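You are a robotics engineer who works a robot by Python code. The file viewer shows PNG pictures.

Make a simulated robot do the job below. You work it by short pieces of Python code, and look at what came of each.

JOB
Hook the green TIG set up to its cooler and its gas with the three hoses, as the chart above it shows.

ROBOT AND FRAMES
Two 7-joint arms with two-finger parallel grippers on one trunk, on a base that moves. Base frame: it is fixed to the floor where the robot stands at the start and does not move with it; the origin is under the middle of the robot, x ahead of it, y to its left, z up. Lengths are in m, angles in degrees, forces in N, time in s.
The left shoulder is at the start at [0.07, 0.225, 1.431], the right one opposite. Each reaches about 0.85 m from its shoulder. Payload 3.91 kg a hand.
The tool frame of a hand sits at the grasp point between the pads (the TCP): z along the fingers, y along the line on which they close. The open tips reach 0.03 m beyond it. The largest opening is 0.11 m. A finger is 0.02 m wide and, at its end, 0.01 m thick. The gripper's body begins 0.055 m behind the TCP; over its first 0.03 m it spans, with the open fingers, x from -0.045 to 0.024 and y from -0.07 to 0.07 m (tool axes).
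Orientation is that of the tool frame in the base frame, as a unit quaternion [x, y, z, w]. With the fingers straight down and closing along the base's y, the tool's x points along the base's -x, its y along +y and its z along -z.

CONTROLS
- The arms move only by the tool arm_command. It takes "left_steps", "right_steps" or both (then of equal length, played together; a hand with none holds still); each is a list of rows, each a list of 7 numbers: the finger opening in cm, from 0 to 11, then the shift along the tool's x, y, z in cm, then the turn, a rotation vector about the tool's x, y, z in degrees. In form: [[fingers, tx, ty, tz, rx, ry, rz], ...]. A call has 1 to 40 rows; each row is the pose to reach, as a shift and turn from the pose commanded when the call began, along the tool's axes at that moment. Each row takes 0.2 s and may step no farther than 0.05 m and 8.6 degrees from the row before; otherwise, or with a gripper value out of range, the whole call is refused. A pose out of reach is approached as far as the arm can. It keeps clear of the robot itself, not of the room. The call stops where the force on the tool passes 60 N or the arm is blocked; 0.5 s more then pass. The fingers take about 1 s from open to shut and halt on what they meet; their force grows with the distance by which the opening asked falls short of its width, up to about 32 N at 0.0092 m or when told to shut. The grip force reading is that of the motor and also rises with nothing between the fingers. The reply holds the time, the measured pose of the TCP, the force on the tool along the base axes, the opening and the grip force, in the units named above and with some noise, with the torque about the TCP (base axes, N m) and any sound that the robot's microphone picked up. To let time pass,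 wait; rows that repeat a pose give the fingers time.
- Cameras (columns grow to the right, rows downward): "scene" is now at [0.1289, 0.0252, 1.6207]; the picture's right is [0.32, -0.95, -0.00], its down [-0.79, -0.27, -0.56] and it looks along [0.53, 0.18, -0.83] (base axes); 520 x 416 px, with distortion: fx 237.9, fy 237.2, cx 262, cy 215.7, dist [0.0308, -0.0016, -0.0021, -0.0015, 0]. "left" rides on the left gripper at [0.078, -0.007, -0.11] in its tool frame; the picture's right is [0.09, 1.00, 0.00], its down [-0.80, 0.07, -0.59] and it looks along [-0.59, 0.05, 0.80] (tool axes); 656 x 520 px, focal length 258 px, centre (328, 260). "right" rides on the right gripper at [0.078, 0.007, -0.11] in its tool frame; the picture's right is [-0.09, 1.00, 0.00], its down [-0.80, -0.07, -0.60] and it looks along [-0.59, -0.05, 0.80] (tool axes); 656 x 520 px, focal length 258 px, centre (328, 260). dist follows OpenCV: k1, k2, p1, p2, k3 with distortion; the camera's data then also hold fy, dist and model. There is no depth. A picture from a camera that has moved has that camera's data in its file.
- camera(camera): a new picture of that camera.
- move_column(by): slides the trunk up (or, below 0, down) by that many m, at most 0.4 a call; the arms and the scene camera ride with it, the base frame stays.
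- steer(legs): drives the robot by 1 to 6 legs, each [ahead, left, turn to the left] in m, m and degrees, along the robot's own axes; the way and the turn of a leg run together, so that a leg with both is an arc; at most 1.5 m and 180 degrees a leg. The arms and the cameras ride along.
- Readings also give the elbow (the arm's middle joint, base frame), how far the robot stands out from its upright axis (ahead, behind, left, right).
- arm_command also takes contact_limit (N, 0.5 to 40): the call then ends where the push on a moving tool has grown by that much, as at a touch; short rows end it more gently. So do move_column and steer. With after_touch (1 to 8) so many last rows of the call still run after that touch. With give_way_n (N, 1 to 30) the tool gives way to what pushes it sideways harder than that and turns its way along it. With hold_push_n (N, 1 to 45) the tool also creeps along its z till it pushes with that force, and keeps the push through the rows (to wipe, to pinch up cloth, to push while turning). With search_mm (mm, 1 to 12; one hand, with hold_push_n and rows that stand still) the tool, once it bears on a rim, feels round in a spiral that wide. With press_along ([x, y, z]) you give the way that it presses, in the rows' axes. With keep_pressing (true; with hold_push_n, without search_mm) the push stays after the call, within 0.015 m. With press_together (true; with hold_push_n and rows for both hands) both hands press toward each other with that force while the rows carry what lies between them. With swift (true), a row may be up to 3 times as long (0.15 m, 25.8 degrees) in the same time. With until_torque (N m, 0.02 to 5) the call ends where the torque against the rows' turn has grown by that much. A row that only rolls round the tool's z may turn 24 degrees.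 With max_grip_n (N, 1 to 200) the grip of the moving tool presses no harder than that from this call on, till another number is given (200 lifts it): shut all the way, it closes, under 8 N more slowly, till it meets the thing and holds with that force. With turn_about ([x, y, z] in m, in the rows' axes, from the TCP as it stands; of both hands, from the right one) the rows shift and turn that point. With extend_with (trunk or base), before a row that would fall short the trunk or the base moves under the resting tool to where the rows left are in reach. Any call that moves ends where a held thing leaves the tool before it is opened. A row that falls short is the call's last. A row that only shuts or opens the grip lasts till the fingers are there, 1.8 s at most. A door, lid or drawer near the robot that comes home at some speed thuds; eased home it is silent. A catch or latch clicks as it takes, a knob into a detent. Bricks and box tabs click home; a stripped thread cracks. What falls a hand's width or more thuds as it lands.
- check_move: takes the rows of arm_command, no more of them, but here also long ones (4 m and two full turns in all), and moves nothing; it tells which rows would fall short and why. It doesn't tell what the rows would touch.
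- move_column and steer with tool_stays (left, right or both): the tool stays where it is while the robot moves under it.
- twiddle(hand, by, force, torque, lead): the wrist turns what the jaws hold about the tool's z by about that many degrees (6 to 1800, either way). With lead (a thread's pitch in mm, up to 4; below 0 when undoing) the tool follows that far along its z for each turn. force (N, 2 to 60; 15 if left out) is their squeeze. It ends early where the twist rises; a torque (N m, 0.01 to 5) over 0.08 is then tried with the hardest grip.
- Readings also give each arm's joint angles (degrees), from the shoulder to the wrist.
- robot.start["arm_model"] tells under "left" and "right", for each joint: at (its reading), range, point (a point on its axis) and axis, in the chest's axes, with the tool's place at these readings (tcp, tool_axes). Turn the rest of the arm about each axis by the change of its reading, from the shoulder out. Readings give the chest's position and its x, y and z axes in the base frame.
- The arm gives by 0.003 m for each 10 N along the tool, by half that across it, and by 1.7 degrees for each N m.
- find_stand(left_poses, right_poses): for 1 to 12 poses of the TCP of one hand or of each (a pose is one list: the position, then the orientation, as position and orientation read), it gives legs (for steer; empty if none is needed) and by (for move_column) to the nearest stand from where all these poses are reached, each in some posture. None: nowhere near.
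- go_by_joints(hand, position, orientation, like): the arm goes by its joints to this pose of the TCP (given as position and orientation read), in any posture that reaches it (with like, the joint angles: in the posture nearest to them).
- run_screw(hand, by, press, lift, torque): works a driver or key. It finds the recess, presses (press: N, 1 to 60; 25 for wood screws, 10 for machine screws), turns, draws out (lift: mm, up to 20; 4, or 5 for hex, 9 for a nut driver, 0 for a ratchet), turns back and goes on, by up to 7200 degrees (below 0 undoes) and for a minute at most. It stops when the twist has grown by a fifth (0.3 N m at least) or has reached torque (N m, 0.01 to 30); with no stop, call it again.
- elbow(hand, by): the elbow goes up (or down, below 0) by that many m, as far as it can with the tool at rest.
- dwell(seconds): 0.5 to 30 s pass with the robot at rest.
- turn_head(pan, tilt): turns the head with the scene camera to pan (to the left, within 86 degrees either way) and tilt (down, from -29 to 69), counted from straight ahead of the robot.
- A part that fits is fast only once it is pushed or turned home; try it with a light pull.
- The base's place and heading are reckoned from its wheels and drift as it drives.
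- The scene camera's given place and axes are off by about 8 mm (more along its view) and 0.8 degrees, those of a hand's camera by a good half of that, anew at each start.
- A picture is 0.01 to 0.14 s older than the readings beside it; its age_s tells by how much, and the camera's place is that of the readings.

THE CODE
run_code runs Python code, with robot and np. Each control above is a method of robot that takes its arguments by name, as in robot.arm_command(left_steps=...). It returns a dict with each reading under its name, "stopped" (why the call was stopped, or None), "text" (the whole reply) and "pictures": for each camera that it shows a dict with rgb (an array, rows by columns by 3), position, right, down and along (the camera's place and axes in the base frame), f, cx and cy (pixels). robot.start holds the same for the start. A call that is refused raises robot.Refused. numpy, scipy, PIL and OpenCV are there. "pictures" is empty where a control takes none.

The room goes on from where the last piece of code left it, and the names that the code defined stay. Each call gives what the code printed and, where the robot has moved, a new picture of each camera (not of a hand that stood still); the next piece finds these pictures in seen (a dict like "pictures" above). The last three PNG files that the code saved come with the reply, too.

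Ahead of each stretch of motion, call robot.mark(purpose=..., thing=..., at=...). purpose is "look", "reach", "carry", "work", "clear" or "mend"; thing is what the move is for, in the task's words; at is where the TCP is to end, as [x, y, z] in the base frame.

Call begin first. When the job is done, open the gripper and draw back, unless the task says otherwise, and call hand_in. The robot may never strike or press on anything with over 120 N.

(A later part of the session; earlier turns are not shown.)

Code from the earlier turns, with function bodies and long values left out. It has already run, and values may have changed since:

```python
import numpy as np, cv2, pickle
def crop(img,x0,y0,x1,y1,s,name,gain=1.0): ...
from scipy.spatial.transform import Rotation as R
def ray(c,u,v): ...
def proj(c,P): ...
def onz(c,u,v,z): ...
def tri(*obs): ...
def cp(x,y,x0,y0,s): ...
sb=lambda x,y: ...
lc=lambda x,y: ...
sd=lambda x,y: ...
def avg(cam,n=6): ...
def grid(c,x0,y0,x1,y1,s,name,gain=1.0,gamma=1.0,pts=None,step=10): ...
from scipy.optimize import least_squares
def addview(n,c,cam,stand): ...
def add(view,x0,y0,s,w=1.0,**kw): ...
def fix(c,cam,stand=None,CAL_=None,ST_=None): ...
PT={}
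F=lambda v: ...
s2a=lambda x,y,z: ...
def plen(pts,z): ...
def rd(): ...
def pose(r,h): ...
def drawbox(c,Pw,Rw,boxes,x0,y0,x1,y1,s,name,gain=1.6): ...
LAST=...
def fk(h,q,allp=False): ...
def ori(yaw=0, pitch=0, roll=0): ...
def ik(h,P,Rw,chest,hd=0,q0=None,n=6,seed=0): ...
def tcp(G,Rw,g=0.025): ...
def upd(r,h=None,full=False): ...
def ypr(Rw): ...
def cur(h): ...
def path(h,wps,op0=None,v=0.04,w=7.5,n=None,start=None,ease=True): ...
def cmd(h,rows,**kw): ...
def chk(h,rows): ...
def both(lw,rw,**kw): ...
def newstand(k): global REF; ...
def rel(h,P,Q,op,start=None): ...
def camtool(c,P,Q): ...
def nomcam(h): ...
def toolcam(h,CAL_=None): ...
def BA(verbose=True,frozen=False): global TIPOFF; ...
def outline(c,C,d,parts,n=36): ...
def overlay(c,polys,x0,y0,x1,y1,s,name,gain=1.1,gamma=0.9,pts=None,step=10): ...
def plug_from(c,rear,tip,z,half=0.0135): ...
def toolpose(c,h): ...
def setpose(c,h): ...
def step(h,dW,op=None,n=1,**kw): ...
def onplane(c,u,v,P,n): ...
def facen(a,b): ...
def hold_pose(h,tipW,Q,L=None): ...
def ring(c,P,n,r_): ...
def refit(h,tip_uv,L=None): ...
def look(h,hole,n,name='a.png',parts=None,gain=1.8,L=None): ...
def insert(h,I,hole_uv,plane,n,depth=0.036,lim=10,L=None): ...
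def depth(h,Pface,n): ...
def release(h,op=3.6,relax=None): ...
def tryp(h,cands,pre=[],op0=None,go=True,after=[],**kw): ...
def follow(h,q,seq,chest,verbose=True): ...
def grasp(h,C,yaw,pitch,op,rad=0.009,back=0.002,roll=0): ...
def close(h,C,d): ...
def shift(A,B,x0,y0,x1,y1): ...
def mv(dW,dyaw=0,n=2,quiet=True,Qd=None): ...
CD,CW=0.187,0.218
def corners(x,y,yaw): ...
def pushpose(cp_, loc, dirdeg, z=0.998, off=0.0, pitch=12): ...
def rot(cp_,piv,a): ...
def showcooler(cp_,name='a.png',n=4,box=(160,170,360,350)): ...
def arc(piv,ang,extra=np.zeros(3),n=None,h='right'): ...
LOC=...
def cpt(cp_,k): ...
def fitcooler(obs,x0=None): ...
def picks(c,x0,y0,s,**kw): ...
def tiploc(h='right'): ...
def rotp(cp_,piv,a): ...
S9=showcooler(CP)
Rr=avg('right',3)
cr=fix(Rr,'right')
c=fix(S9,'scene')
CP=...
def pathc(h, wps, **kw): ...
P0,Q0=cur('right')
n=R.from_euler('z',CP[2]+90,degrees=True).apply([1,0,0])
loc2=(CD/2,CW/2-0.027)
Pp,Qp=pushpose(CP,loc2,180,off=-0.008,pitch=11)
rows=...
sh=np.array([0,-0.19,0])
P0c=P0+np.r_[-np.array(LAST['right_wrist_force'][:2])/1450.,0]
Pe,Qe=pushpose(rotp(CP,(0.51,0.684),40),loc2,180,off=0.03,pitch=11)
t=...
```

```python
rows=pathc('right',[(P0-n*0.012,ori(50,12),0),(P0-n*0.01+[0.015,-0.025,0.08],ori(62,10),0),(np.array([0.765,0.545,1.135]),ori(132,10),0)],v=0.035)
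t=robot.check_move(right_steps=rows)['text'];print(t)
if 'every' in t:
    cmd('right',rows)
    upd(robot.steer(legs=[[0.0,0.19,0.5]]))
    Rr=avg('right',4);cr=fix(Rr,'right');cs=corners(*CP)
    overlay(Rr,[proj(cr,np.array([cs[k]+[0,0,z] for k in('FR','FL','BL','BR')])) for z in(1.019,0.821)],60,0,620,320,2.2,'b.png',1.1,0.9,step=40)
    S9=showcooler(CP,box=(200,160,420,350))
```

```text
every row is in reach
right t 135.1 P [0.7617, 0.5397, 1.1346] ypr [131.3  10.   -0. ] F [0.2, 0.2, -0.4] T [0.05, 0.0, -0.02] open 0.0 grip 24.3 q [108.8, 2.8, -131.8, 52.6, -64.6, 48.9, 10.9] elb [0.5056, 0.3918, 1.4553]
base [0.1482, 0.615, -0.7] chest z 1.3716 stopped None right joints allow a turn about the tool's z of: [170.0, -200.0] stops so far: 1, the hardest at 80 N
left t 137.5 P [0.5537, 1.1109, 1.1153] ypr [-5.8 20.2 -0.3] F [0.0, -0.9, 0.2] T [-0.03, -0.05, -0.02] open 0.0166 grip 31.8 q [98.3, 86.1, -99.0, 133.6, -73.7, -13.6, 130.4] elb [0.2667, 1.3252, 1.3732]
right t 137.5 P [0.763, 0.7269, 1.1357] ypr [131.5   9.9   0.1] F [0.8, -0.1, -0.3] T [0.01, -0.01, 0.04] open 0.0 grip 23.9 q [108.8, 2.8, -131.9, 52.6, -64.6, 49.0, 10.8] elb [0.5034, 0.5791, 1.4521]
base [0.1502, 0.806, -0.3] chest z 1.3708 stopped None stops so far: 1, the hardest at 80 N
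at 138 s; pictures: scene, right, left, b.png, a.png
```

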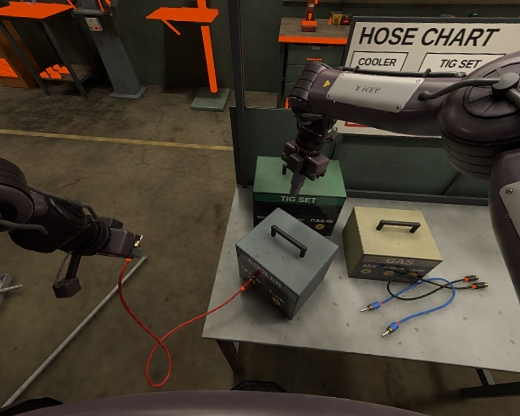

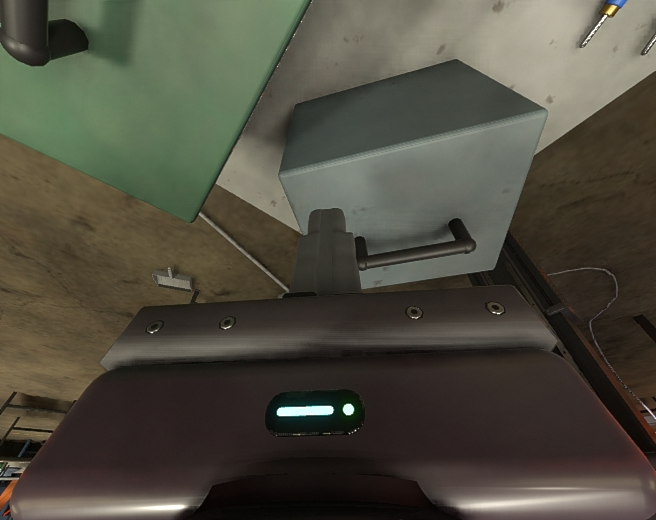

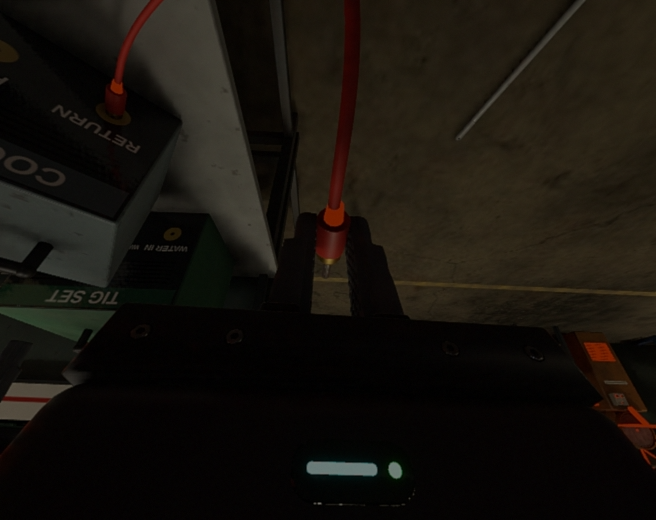

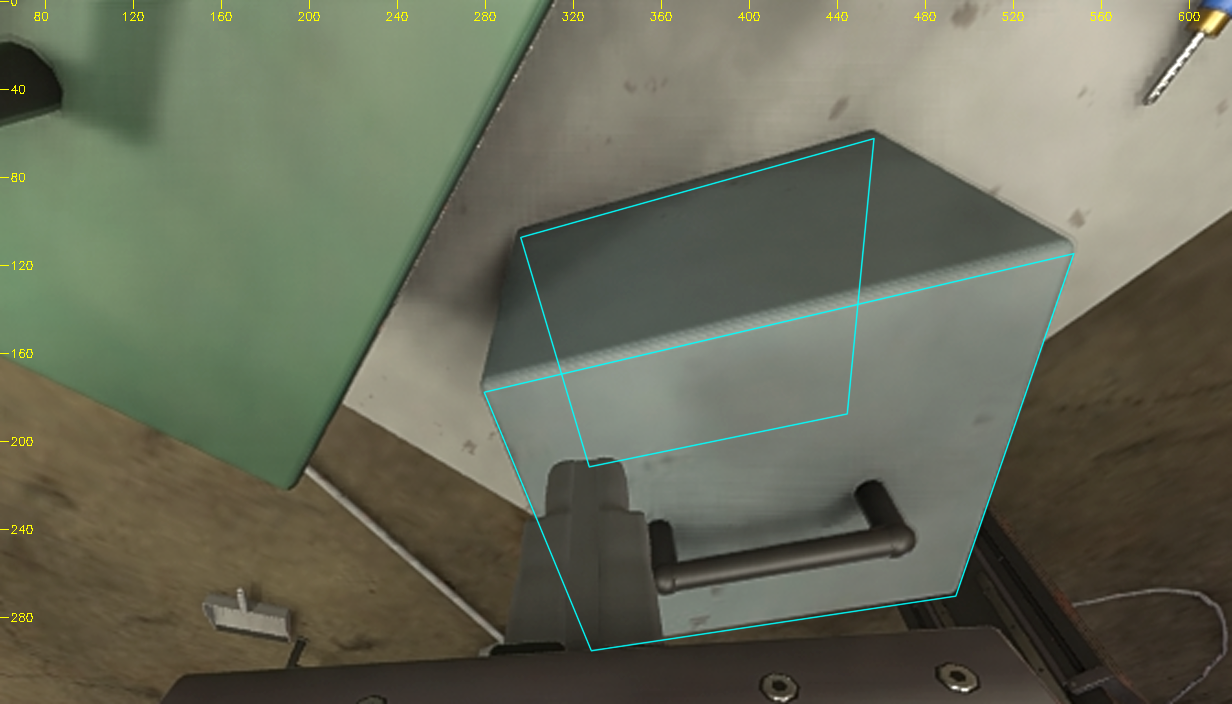

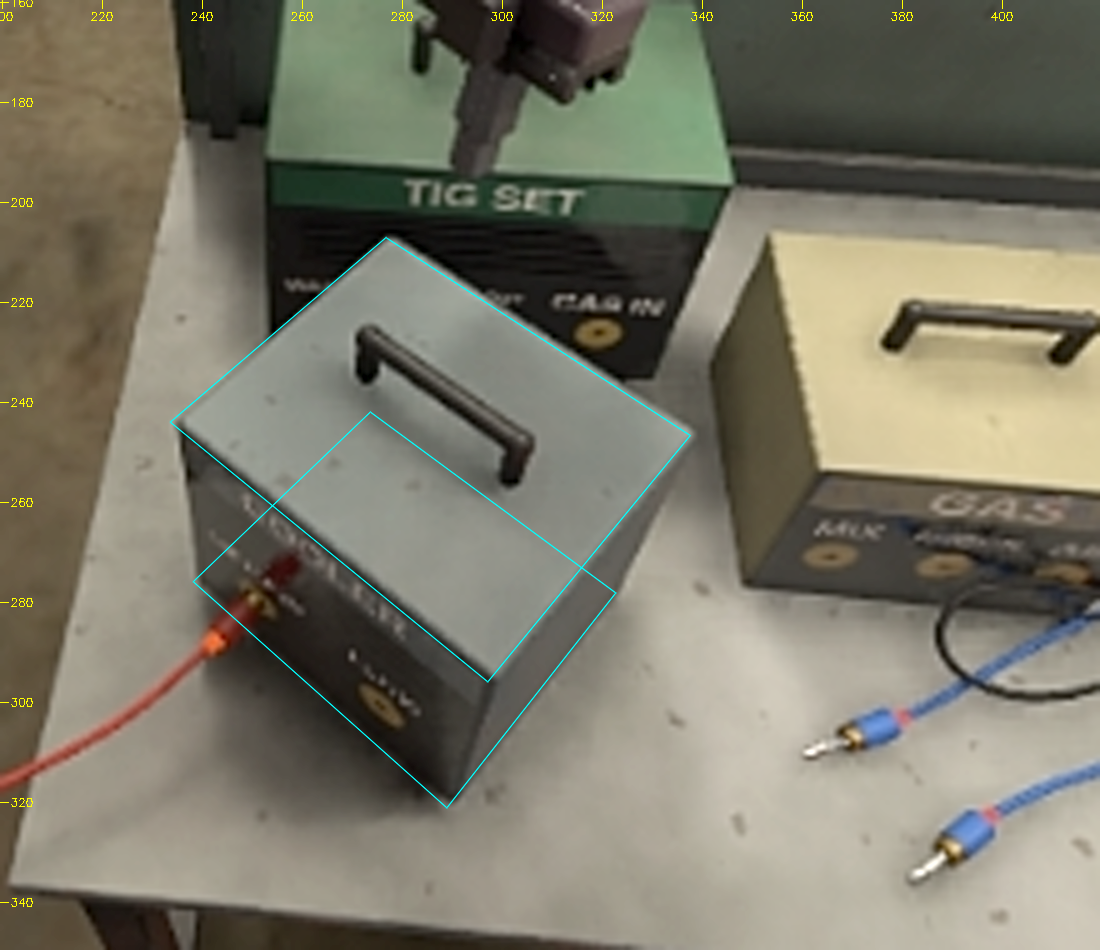

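```python
c=fix(S9,'scene')
CP=fitcooler(picks(c,200,160,5,TFL=(175,423),TBR=(693,434),BFR=(452,800),TBL=(389,236),TFR=(490,680),flow=(381,706))+picks(cr,60,0,2.2,BBR=(874,130),BBL=(520,230),TBR=(1075,246),TBL=(482,386),hR=(901,539),hL=(666,581)))
print('TIG top edge',onz(cr,*cp(291,489,60,0,2.2),1.04),onz(cr,*cp(552,0,60,0,2.2),1.04))
Pp,Qp=pushpose(CP,loc2,180,off=-0.009,pitch=11,z=1.0); print(Pp)
setpose(Rr,'right')
i=tryp('right',[[(Pp+[0,0,0.055],Qp,0),(Pp,Qp,0)]],v=0.025)
if i is not None and np.linalg.norm(LAST['right_wrist_force'])<3:
    n=R.from_euler('z',CP[2]+180,degrees=True).apply([1,0,0])
    robot.mark(purpose="work",thing="cooler",at=pushpose(rotp(CP,(0.51,0.684),40),loc2,180)[0].tolist())
    P,Fa,r=mv(n*0.028,n=6); Pc=P.copy()
    for k in range(4):
        if np.linalg.norm(Fa)>48 or r['stopped'] or (P-Pc)@n>0.005: break
        P,Fa,r=mv(n*0.005)
    S9=showcooler(CP,box=(200,160,420,350))
```

```text
cooler [  0.6445   0.7443 -39.9535] res [-0.3 -0.7 -0.1 -0.4 -0.4  0.8 -0.2 -0.2  0.3 -0.4 -0.2 -0.4  0.5  0.9
 -0.4  1.3  1.1 -1.   0.1 -0.  -1.8  0.7  0.7 -0.8] {'FR': [0.503, 0.721], 'FL': [0.643, 0.888], 'BL': [0.786, 0.768], 'BR': [0.646, 0.601]}
TIG top edge [0.8327 0.8465 1.04  ] [0.8241 0.6575 1.04  ]
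[0.7875 0.7315 1.0269]
0 6 every row is in reach
right t 140.1 P [0.788, 0.7322, 1.0352] ypr [139.7  10.5  -0. ] F [0.1, 0.8, -1.0] T [0.05, -0.02, 0.01] open 0.0 grip 24.4 q [90.3, -10.0, -144.5, 25.0, -59.8, 58.3, -1.8] elb [0.5123, 0.6415, 1.3584]
base [0.1502, 0.8059, -0.3] chest z 1.3717 stopped None right hand out of reach, approached as far as the arm can: row 6 (row 6: joint 3 at its end (1 is at the shoulder); short by 0.011 m and 0.0 degrees) right joints allow a turn about the tool's z of: [180.0, -180.0] stops so far: 1, the hardest at 80 N
d [-21.5  18.    0. ] P [0.7796 0.7331 1.0396] ypr [139.5   8.   -0.6] Fapplied [-24.3  18.3  -0.1] |F| 30 T [-0.54, -0.7, 0.01] op 0.0
d [-3.8  3.2  0. ] P [0.7775 0.7366 1.041 ] ypr [139.5   7.4  -0.6] Fapplied [-28.6  23.2  -0. ] |F| 37 T [-0.66, -0.81, 0.06] op 0.0
d [-3.8  3.2  0. ] P [0.7736 0.7396 1.0395] ypr [139.4   7.2  -0.7] Fapplied [-29.6  21.2   1. ] |F| 36 T [-0.65, -0.87, 0.06] op 0.0
at 143 s; pictures: scene, right, a.png
```

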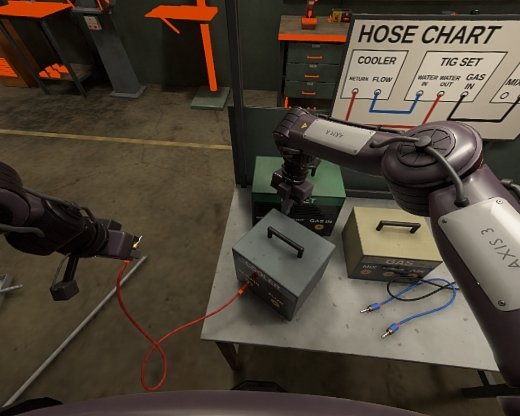

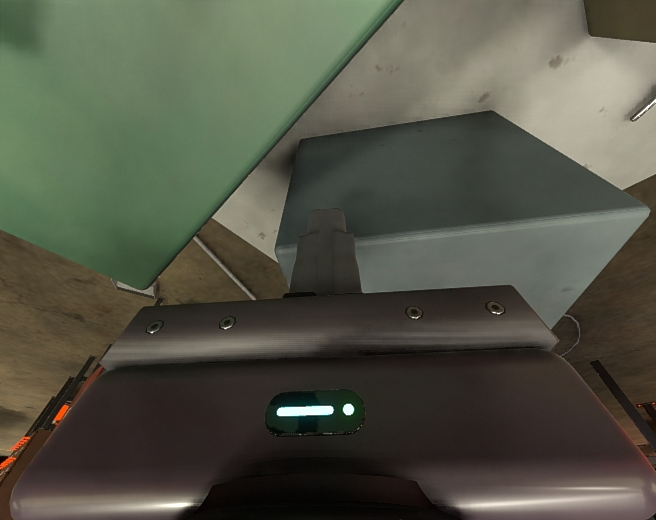

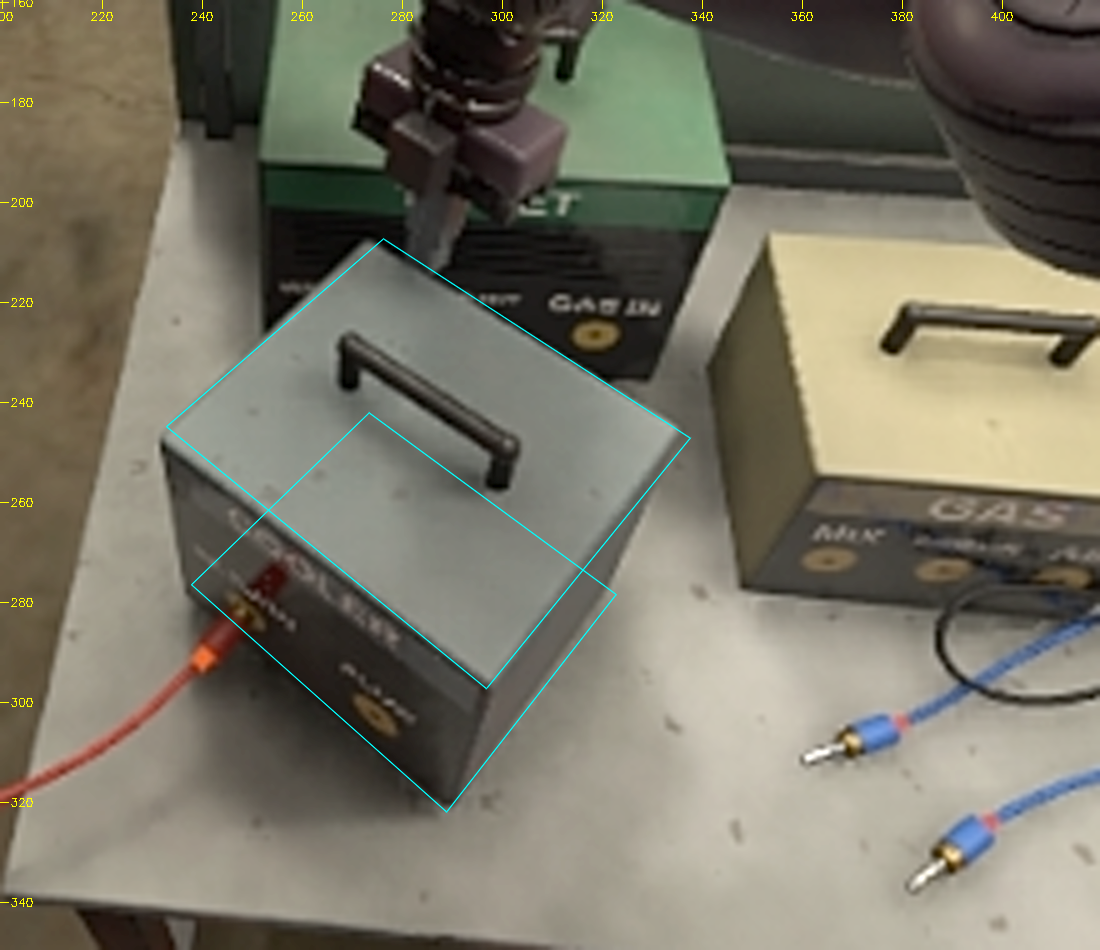

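```python
r=arc(np.array([0.507,0.700]),18,extra=[0,0,-0.018])
CP=rotp(CP,(0.51,0.684),19)
S9=showcooler(CP,box=(190,170,410,360))
```

```text
right t 145.7 P [0.7496, 0.8239, 1.0296] ypr [157.7   6.7  -2. ] F [39.3, -7.6, -0.2] T [-0.2, -1.05, -0.07] open 0.0 grip 24.5 q [94.6, -11.9, -130.1, 40.6, -62.3, 39.6, -8.3] elb [0.5102, 0.6564, 1.3809]
base [0.1502, 0.8061, -0.3] chest z 1.3717 stopped None right joints allow a turn about the tool's z of: [70.0, -180.0] stops so far: 1, the hardest at 80 N
at 146 s; pictures: scene, right, left, a.png
```

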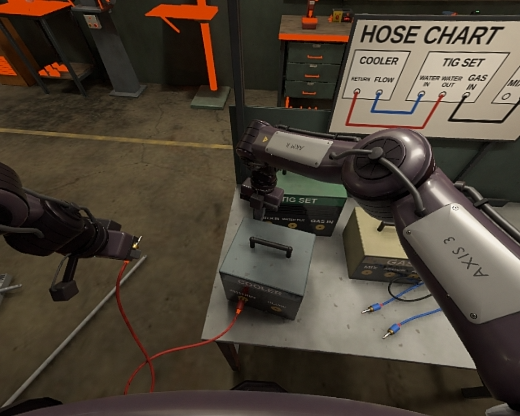

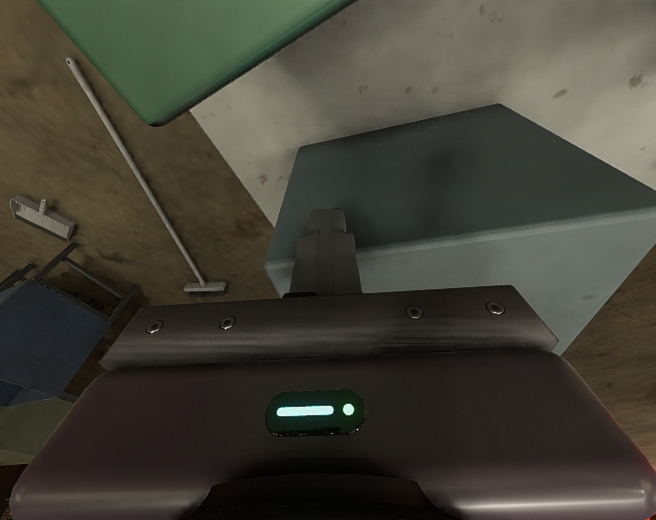

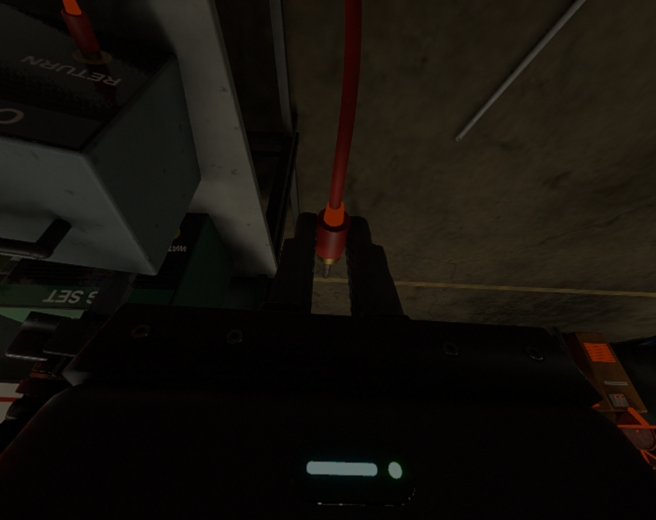

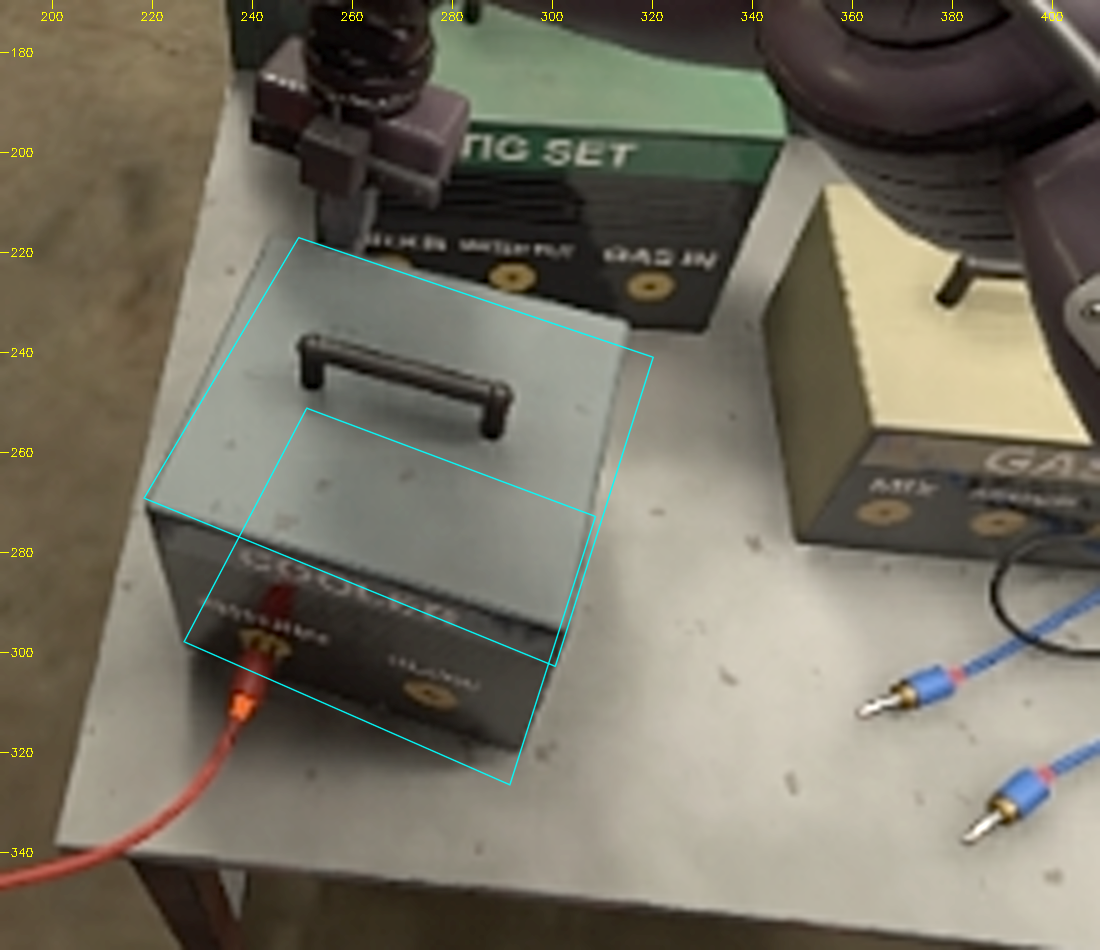

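```python
Rr=avg('right',3); cr=fix(Rr,'right'); c=fix(S9,'scene')
CP=fitcooler(picks(c,190,170,5,TFL=(148,503),TBR=(630,324),BFR=(517,747),TBL=(272,237),TFR=(566,632),flow=(431,694),hL=(311,347),hR=(497,396))+picks(cr,0,0,1,BBR=(499,104),BBL=(299,147),TBL=(265,265)))
print(tiploc())
piv=corners(*CP)['FR']; a=3-CP[2]
r=arc(piv+[0.002,-0.006,0],a)
CP=rotp(CP,piv,a)
S9=showcooler(CP,box=(190,170,410,360))
```

```text
cooler [  0.6267   0.7906 -15.2649] res [-1.4  0.2 -0.5 -0.2  0.3  1.4 -0.8 -0.7 -0.1 -0.3 -0.3 -0.3 -0.3 -0.2
 -0.2 -0.1  1.6 -0.3  0.3  0.5 -0.6  0.1] {'FR': [0.508, 0.71], 'FL': [0.565, 0.92], 'BL': [0.746, 0.871], 'BR': [0.688, 0.661]}
[0.0967 0.0671 1.0017]
right t 148.1 P [0.6988, 0.895, 1.0331] ypr [176.1   7.1  -3.4] F [41.3, 12.1, -10.4] T [0.48, -1.14, -0.06] open 0.0 grip 24.2 q [97.5, -16.5, -128.2, 48.8, -59.7, 38.3, -14.6] elb [0.5022, 0.6777, 1.3942]
base [0.1502, 0.8061, -0.3] chest z 1.3711 stopped None right joints allow a turn about the tool's z of: [210.0, -180.0] stops so far: 1, the hardest at 80 N
at 149 s; pictures: scene, right, left, a.png
```

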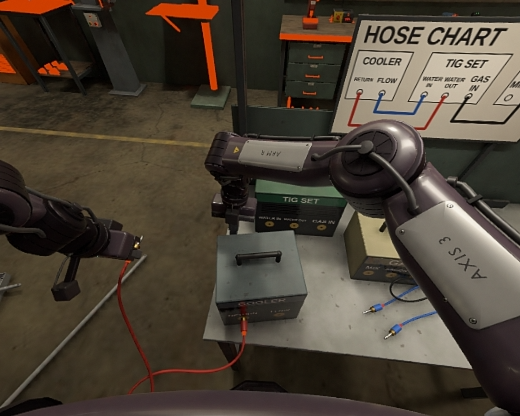

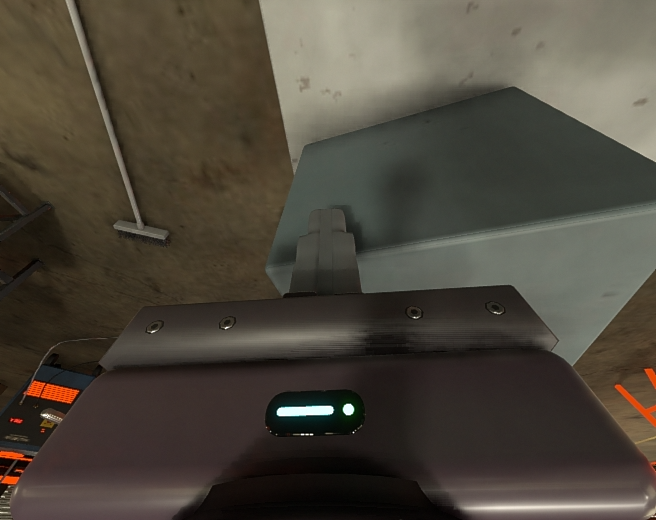

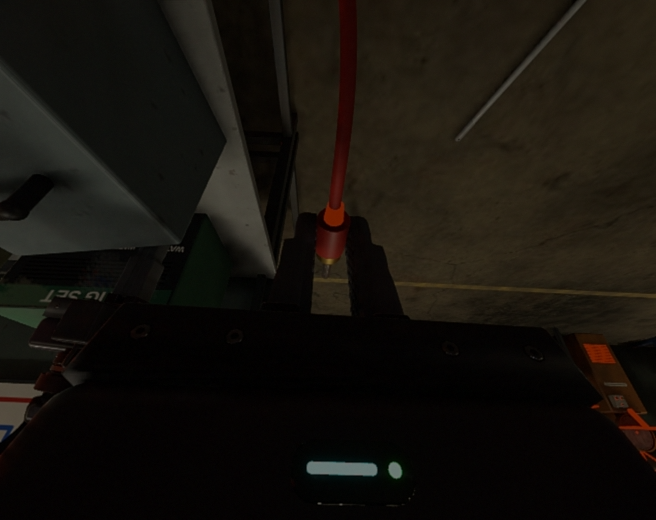

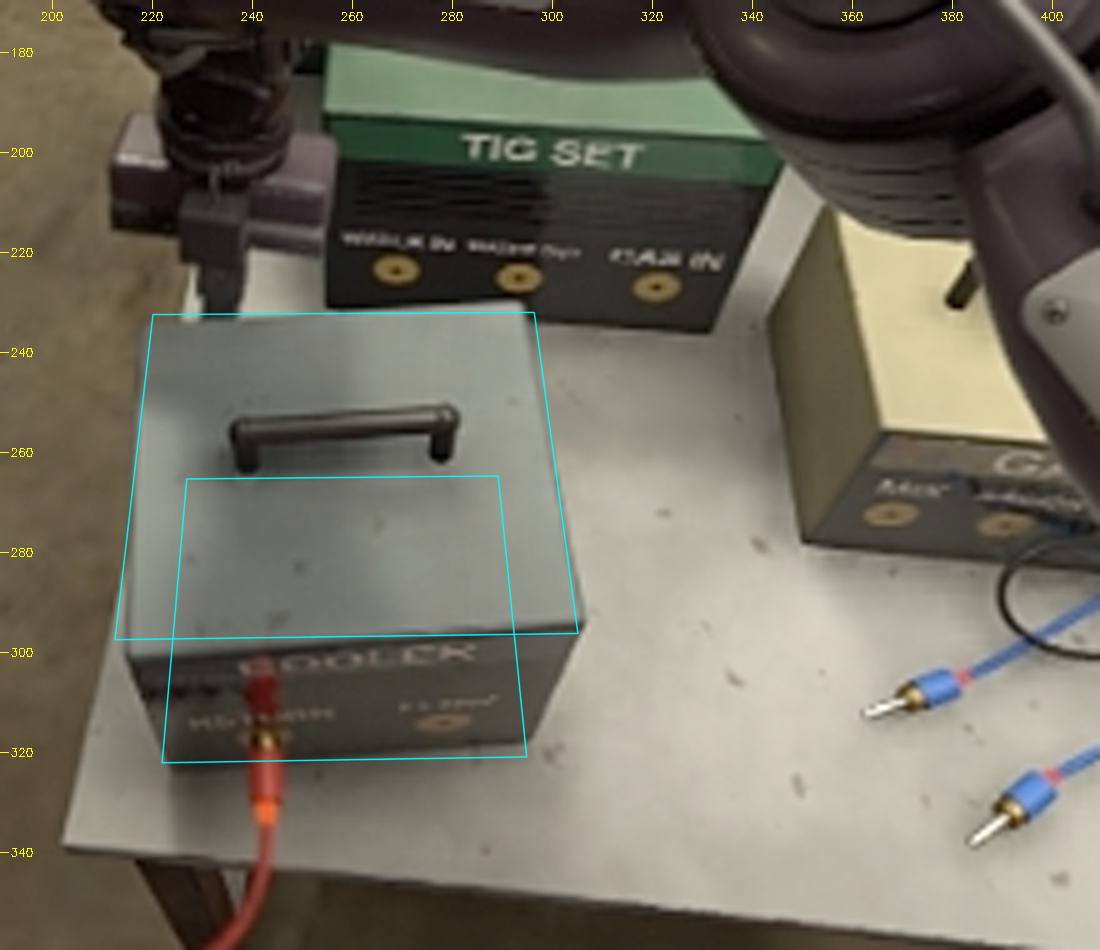

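```python
P0,Q0=cur('right'); n=R.from_euler('z',186,degrees=True).apply([1,0,0])
robot.mark(purpose="clear",thing="cooler",at=[0.64,0.40,1.15])
for last in (ori(0,12),ori(20,10)):
    rows=pathc('right',[(P0-n*0.012,ori(176,11),0),(P0-n*0.015+[0,-0.02,0.085],ori(165,8),0.5),(np.array([0.70,0.62,1.16]),ori(90,4),3.0),(np.array([0.64,0.38,1.13]),last,3.2)],v=0.04,w=8)
    t=robot.check_move(right_steps=rows)['text'];print(len(rows),t)
    if 'every' in t: cmd('right',rows);break
S10=showcooler(CP,box=(190,150,410,360),n=6)
```

```text
27 right hand would fall short: row 1, 2, 3 (row 1: the arm would meet the robot's body; short by 0.014 m and 0.0 degrees; another posture of the arm reaches the last pose; with extend_with the robot looks for a place from which the rows are in reach)
24 right hand would fall short: row 1, 2, 3 (row 1: the arm would meet the robot's body; short by 0.015 m and 0.0 degrees; another posture of the arm reaches the last pose; with extend_with the robot looks for a place from which the rows are in reach)
at 149 s; pictures: scene, a.png
```

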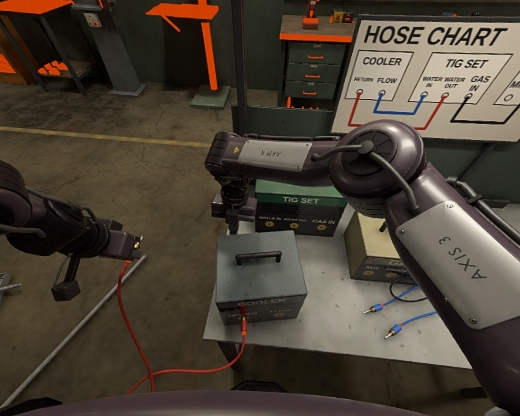

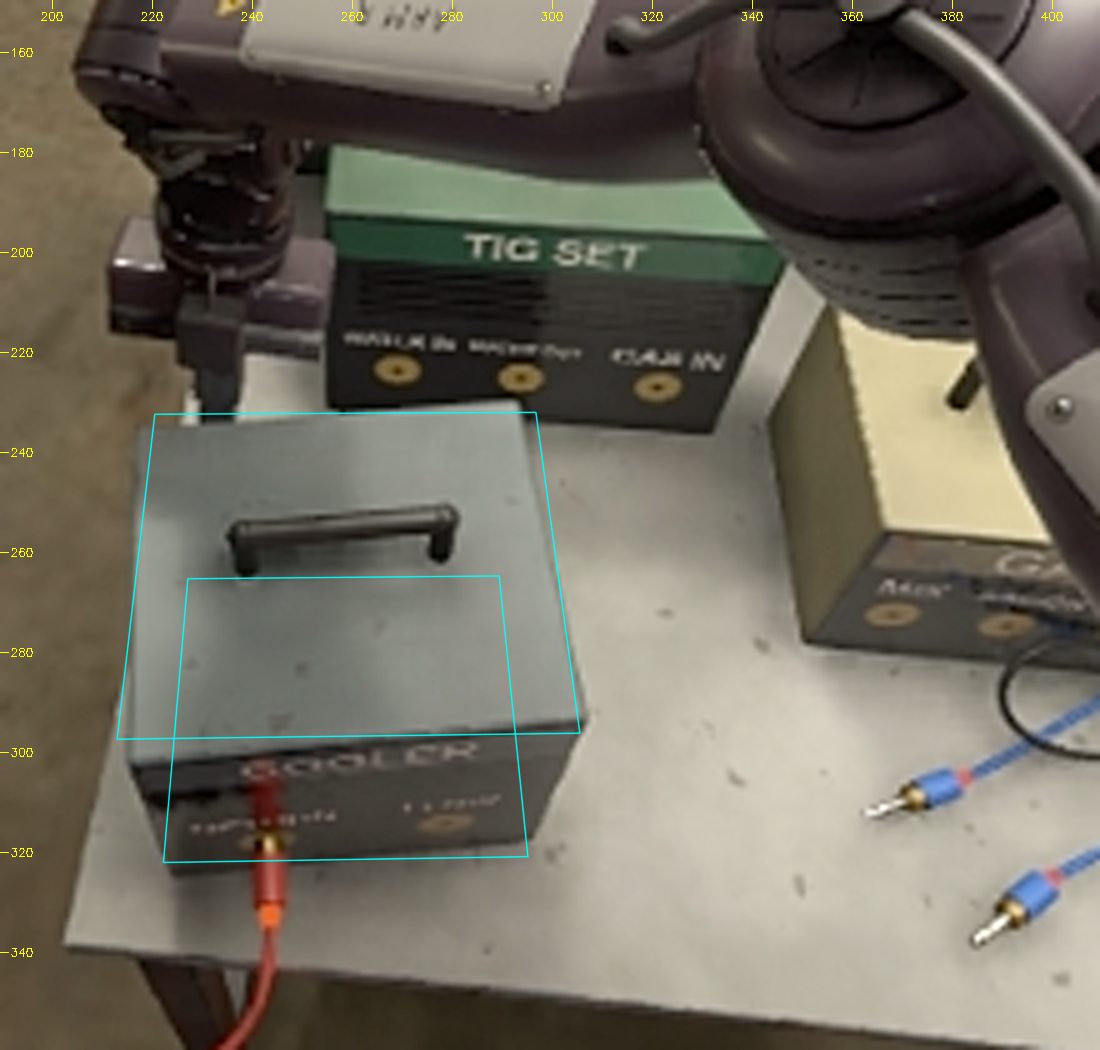

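```python
for off in (-0.02,-0.035,-0.05):
    rows=pathc('right',[(P0-n*0.012+[0,off,0.005],ori(174,9),0),(P0-n*0.015+[0,off-0.035,0.085],ori(160,6),0.5),(np.array([0.70,0.62,1.16]),ori(90,4),3.0),(np.array([0.64,0.38,1.13]),ori(10,10),3.2)],v=0.04,w=8)
    t=robot.check_move(right_steps=rows)['text'];print(len(rows),t)
    if 'every' in t: cmd('right',rows);break
S10=showcooler(CP,box=(190,150,410,360),n=6)
```

```text
24 right hand would fall short: row 1 (row 1: the arm would meet the robot's body; short by 0.005 m and 0.0 degrees; another posture of the arm reaches the last pose; with extend_with the robot looks for a place from which the rows are in reach)
24 every row is in reach
right t 154.6 P [0.6461, 0.3828, 1.1169] ypr [10.3 10.   1.1] F [0.0, 0.3, 0.8] T [-0.03, 0.01, 0.02] open 0.0313 grip 0.0 q [111.5, 72.7, -115.5, 94.7, -74.2, 4.9, 101.4] elb [0.3231, 0.2982, 1.4047]
base [0.1502, 0.8059, -0.3] chest z 1.3725 stopped None right joints allow a turn about the tool's z of: [70.0, -280.0] stops so far: 1, the hardest at 80 N
at 155 s; pictures: scene, right, left, a.png
```

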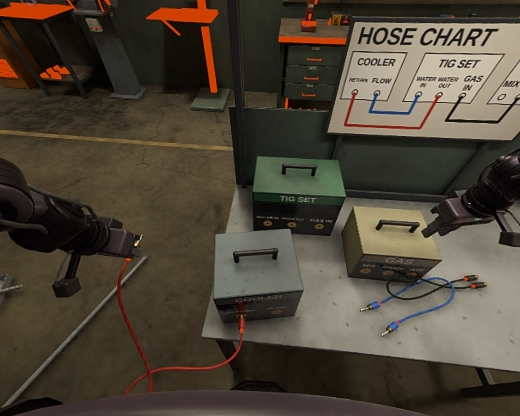

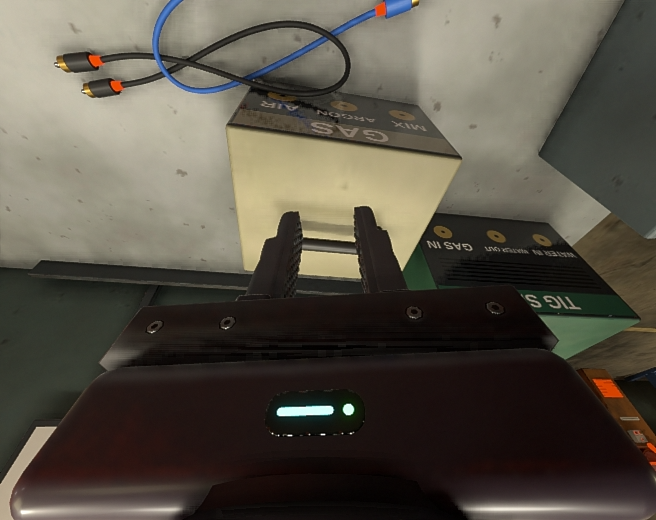

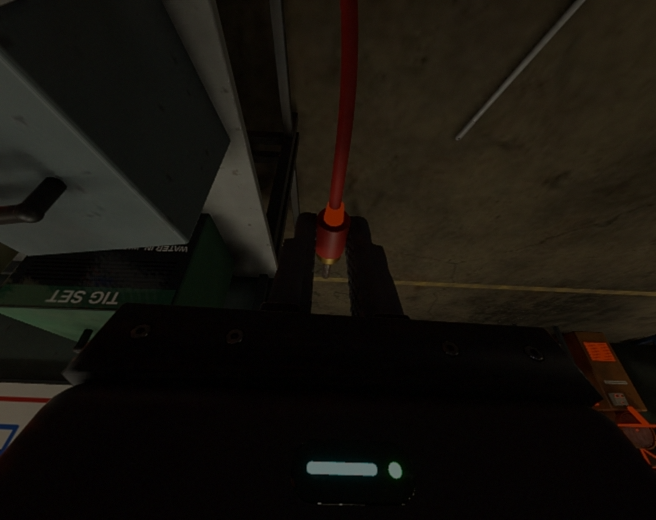

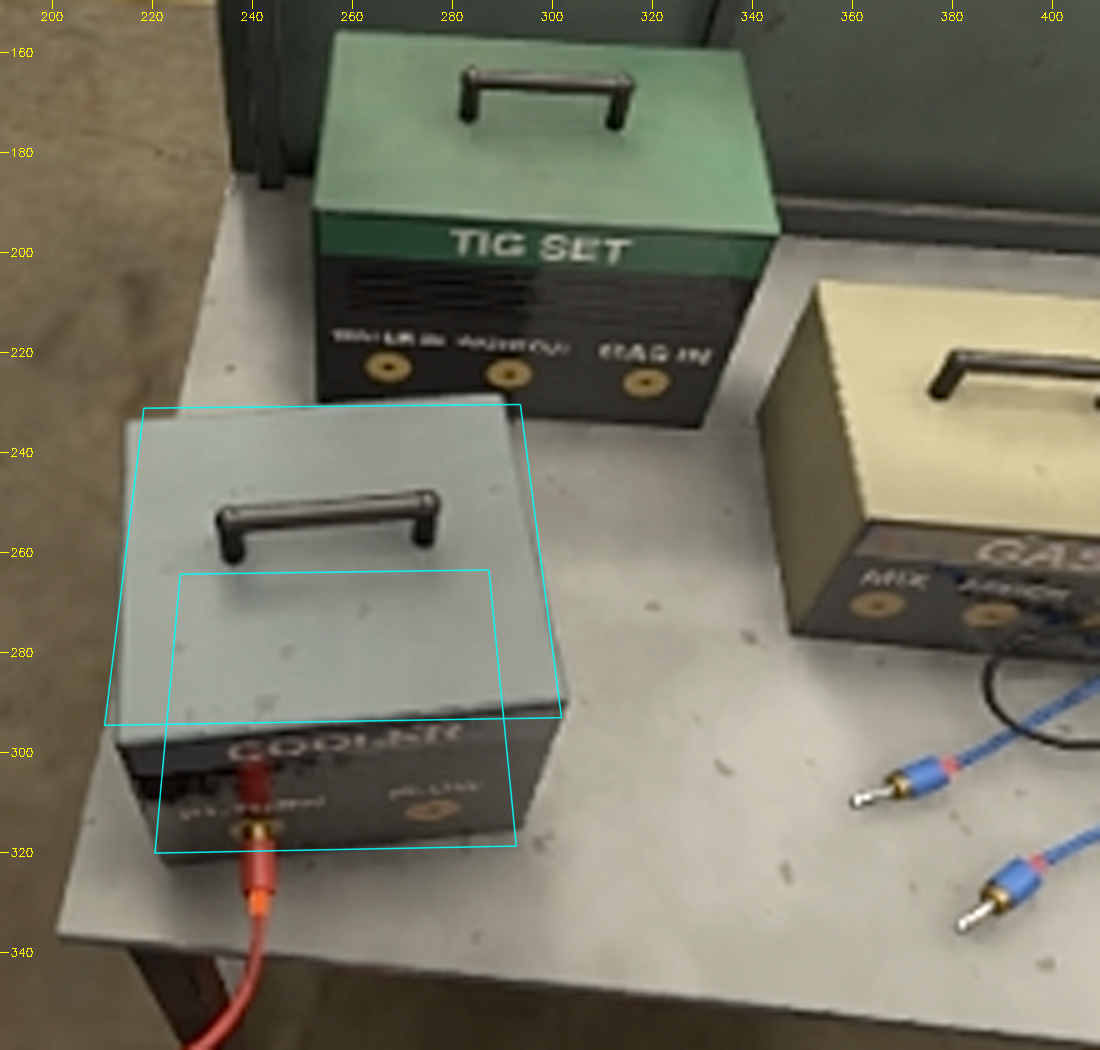

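```python
newstand(5)
R16=avg('right',6)
addview('S10',S10,'scene',5);addview('R16',R16,'right',5)
add('S10',190,150,5,tTFL=(313,207),tTFR=(781,234),tTBR=(742,50),win=(388,367),wout=(509,374),gasin=(646,382),tBFR=(701,428),gTBL=(818,282),gTFL=(866,519),gBFL=(791,632),mix=(877,605),argon=(989,615),ghL=(939,393),thR=(616,125),s1=(786,873),s3=(476,937),TFL=(57,933))
grid(R16,400,130,656,340,5,'a.png',1.5,0.8,step=20)
grid(R16,40,0,440,130,3.3,'b.png',1.2,0.9,step=20)
```

```text
at 155 s; pictures: a.png, b.png
```

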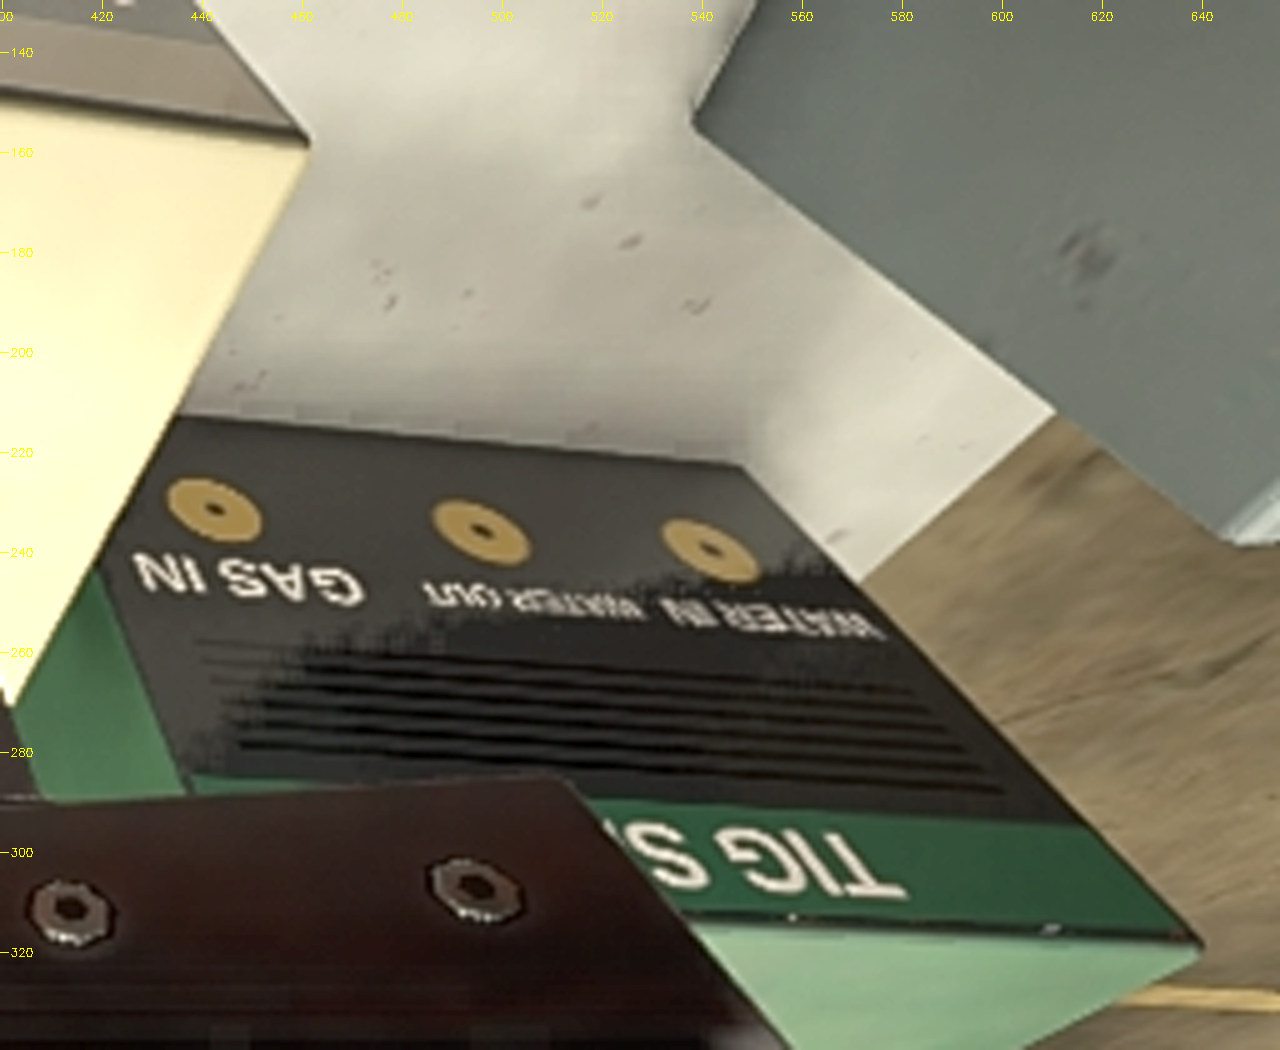

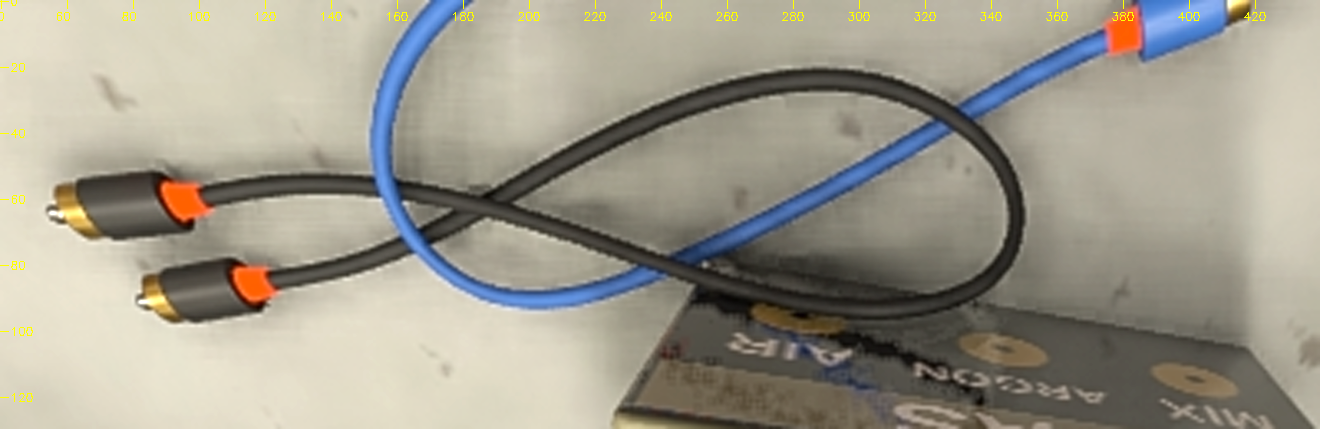

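```python
add('R16',400,130,5,gasin=(215,509),wout=(481,531),win=(709,549),tBFL=(742,465),tTFL=(1204,950),gTFL=(312,145))
add('R16',40,0,3.3,argon=(1003,349),mix=(1194,379),gBFL=(1246,346))
BA(verbose=False)
for n_ in('gasin','wout','win','tBFL','tBFR','tTFL','tTFR','argon','mix','air','gTFL','gTBL','TFL','TFR'): print(n_,PT[n_])
nT=facen(PT['win']+PT['tBFL']+PT['tTFL'],PT['gasin']+PT['tBFR']+PT['tTFR']); yT=np.degrees(np.arctan2(nT[1],nT[0])); print('TIG yaw',yT)
def home():
    cc=np.mean([PT[k] for k in('cTFL','cTFR','cTBR','cTBL')],0); e=PT['cTFL']+PT['cBFL']-PT['cTFR']-PT['cBFR']; return (cc[0],cc[1],np.degrees(np.arctan2(e[1],e[0]))-90)
print('home',home())
CP=fitcooler(picks(F('S10'),190,150,5,TFL=(116,743),TBR=(503,394),BFR=(523,828),TBL=(127,422),TFR=(567,704),flow=(432,810),hL=(229,518),hR=(427,503),BFL=(165,863))+picks(F('R16'),400,130,5,BBR=(692,124),TBR=(1238,543)))
# hand model for clearances
def handpts(h,op=0.018):
    s=1 if h=='right' else -1; B=[]
    def box(lo,hi,n=5): B.append(np.array([[x,y,z] for x in np.linspace(lo[0],hi[0],n) for y in np.linspace(lo[1],hi[1],n) for z in np.linspace(lo[2],hi[2],n)]))
    box((-.01,-op/2-.011,.01),(.01,op/2+.011,.03),3); box((-.011,-op/2-.018,-.055),(.011,op/2+.018,.01),4); box((-.024,-.063,-.10),(.024,.063,-.055),7); box((-.046,-.03,-.10),(-.024,.06,-.055) ,4) if False else box((-.046,-.055,-.10),(-.024,.055,-.055),4)
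    box((.068,.007*s-.016,-.134),(.10,.007*s+.016,-.102),3); box((.02,-.008,-.135),(.07,.008,-.115),3)
    a=np.linspace(0,2*np.pi,14,endpoint=False); B.append(np.array([[r_*np.cos(t),r_*np.sin(t),z] for z,r_ in((-.11,.036),(-.135,.04),(-.16,.05),(-.19,.062),(-.22,.055)) for t in a]))
    return np.concatenate(B)
def boxdist(P,cp_,half,z0,z1):
    L=R.from_euler('z',-cp_[2],degrees=True).apply(P-[cp_[0],cp_[1],(z0+z1)/2]); d=np.abs(L)-[half[0],half[1],(z1-z0)/2]
    return (np.linalg.norm(np.maximum(d,0),axis=1)+np.minimum(d.max(1),0)).min()
def boxes():
    nG=facen(PT['gTFL']+PT['gBFL'],PT['gTFR']+PT['gBFR']); t=PT['wout']+nT*0.093; g=PT['argon']+nG*0.093
    return dict(cooler=(CP,(CD/2,CW/2),.82,1.02),chandle=(CP,(.008,.058),1.02,1.064),tig=((t[0],t[1],yT),(.093,.152),.82,1.041),gas=((g[0],g[1],np.degrees(np.arctan2(nG[1],nG[0]))),(.093,.109),.82,.981),ghandle=((g[0],g[1],yT),(.008,.058),.98,1.025))
def clear(h,P,Q,op=0.018):
    X=P+Q.apply(handpts(h,op)); d={k:round(1000*boxdist(X,*b)) for k,b in boxes().items()}; d['table']=round(1000*(X[:,2].min()-.82)); return d
for roll in(20,30,38):
    Q=ori(yT,21,roll)
    for s in(-0.02,-0.006,0.031): print(roll,s,clear('left',hold_pose('left',PT['wout']+s*nT,Q),Q))
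```

```text
gasin [0.8208 0.604  0.8809]
wout [0.8254 0.7046 0.8795]
win [0.8286 0.7946 0.879 ]
tBFL [0.8319 0.8474 0.8225]
tBFR [0.8208 0.551  0.825 ]
tTFL [0.8338 0.8482 1.0378]
tTFR [0.822  0.551  1.0384]
argon [0.6438 0.4082 0.8806]
mix [0.6475 0.4784 0.8803]
air [0.6401 0.3382 0.8808]
gTFL [0.6517 0.5168 0.978 ]
gTBL [0.8373 0.5067 0.9793]
TFL [0.4508 0.9763 0.8191]
TFR [ 0.3834 -0.3209  0.8159]
TIG yaw -2.233601713490642
home (np.float64(0.6572636302115142), np.float64(0.6595715033785079), np.float64(-5.5235702448522375))
cooler [0.5955 0.8262 7.8283] res [-0.3 -0.1 -0.6 -0.4 -0.2  0.  -0.6 -0.2  0.3 -1.2  0.2 -0.6 -0.1  0.3
 -0.3 -0.1 -0.5  0.8 -0.2 -0.5 -0.7 -1.2] {'FR': [0.518, 0.705], 'FL': [0.488, 0.921], 'BL': [0.673, 0.947], 'BR': [0.703, 0.731]}
20 -0.02 {'cooler': -6, 'chandle': 83, 'tig': 57, 'gas': 93, 'ghandle': 132, 'table': 47}
20 -0.006 {'cooler': 0, 'chandle': 89, 'tig': 43, 'gas': 93, 'ghandle': 128, 'table': 47}
20 0.031 {'cooler': 35, 'chandle': 103, 'tig': 6, 'gas': 93, 'ghandle': 122, 'table': 47}
30 -0.02 {'cooler': 2, 'chandle': 98, 'tig': 57, 'gas': 58, 'ghandle': 102, 'table': 44}
30 -0.006 {'cooler': 13, 'chandle': 109, 'tig': 43, 'gas': 59, 'ghandle': 98, 'table': 44}
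30 0.031 {'cooler': 42, 'chandle': 122, 'tig': 6, 'gas': 59, 'ghandle': 89, 'table': 44}
38 -0.02 {'cooler': 14, 'chandle': 109, 'tig': 57, 'gas': 30, 'ghandle': 78, 'table': 42}
38 -0.006 {'cooler': 20, 'chandle': 120, 'tig': 43, 'gas': 30, 'ghandle': 72, 'table': 42}
38 0.031 {'cooler': 52, 'chandle': 135, 'tig': 6, 'gas': 31, 'ghandle': 61, 'table': 42}
at 155 s; pictures: none, as the robot has not moved
```

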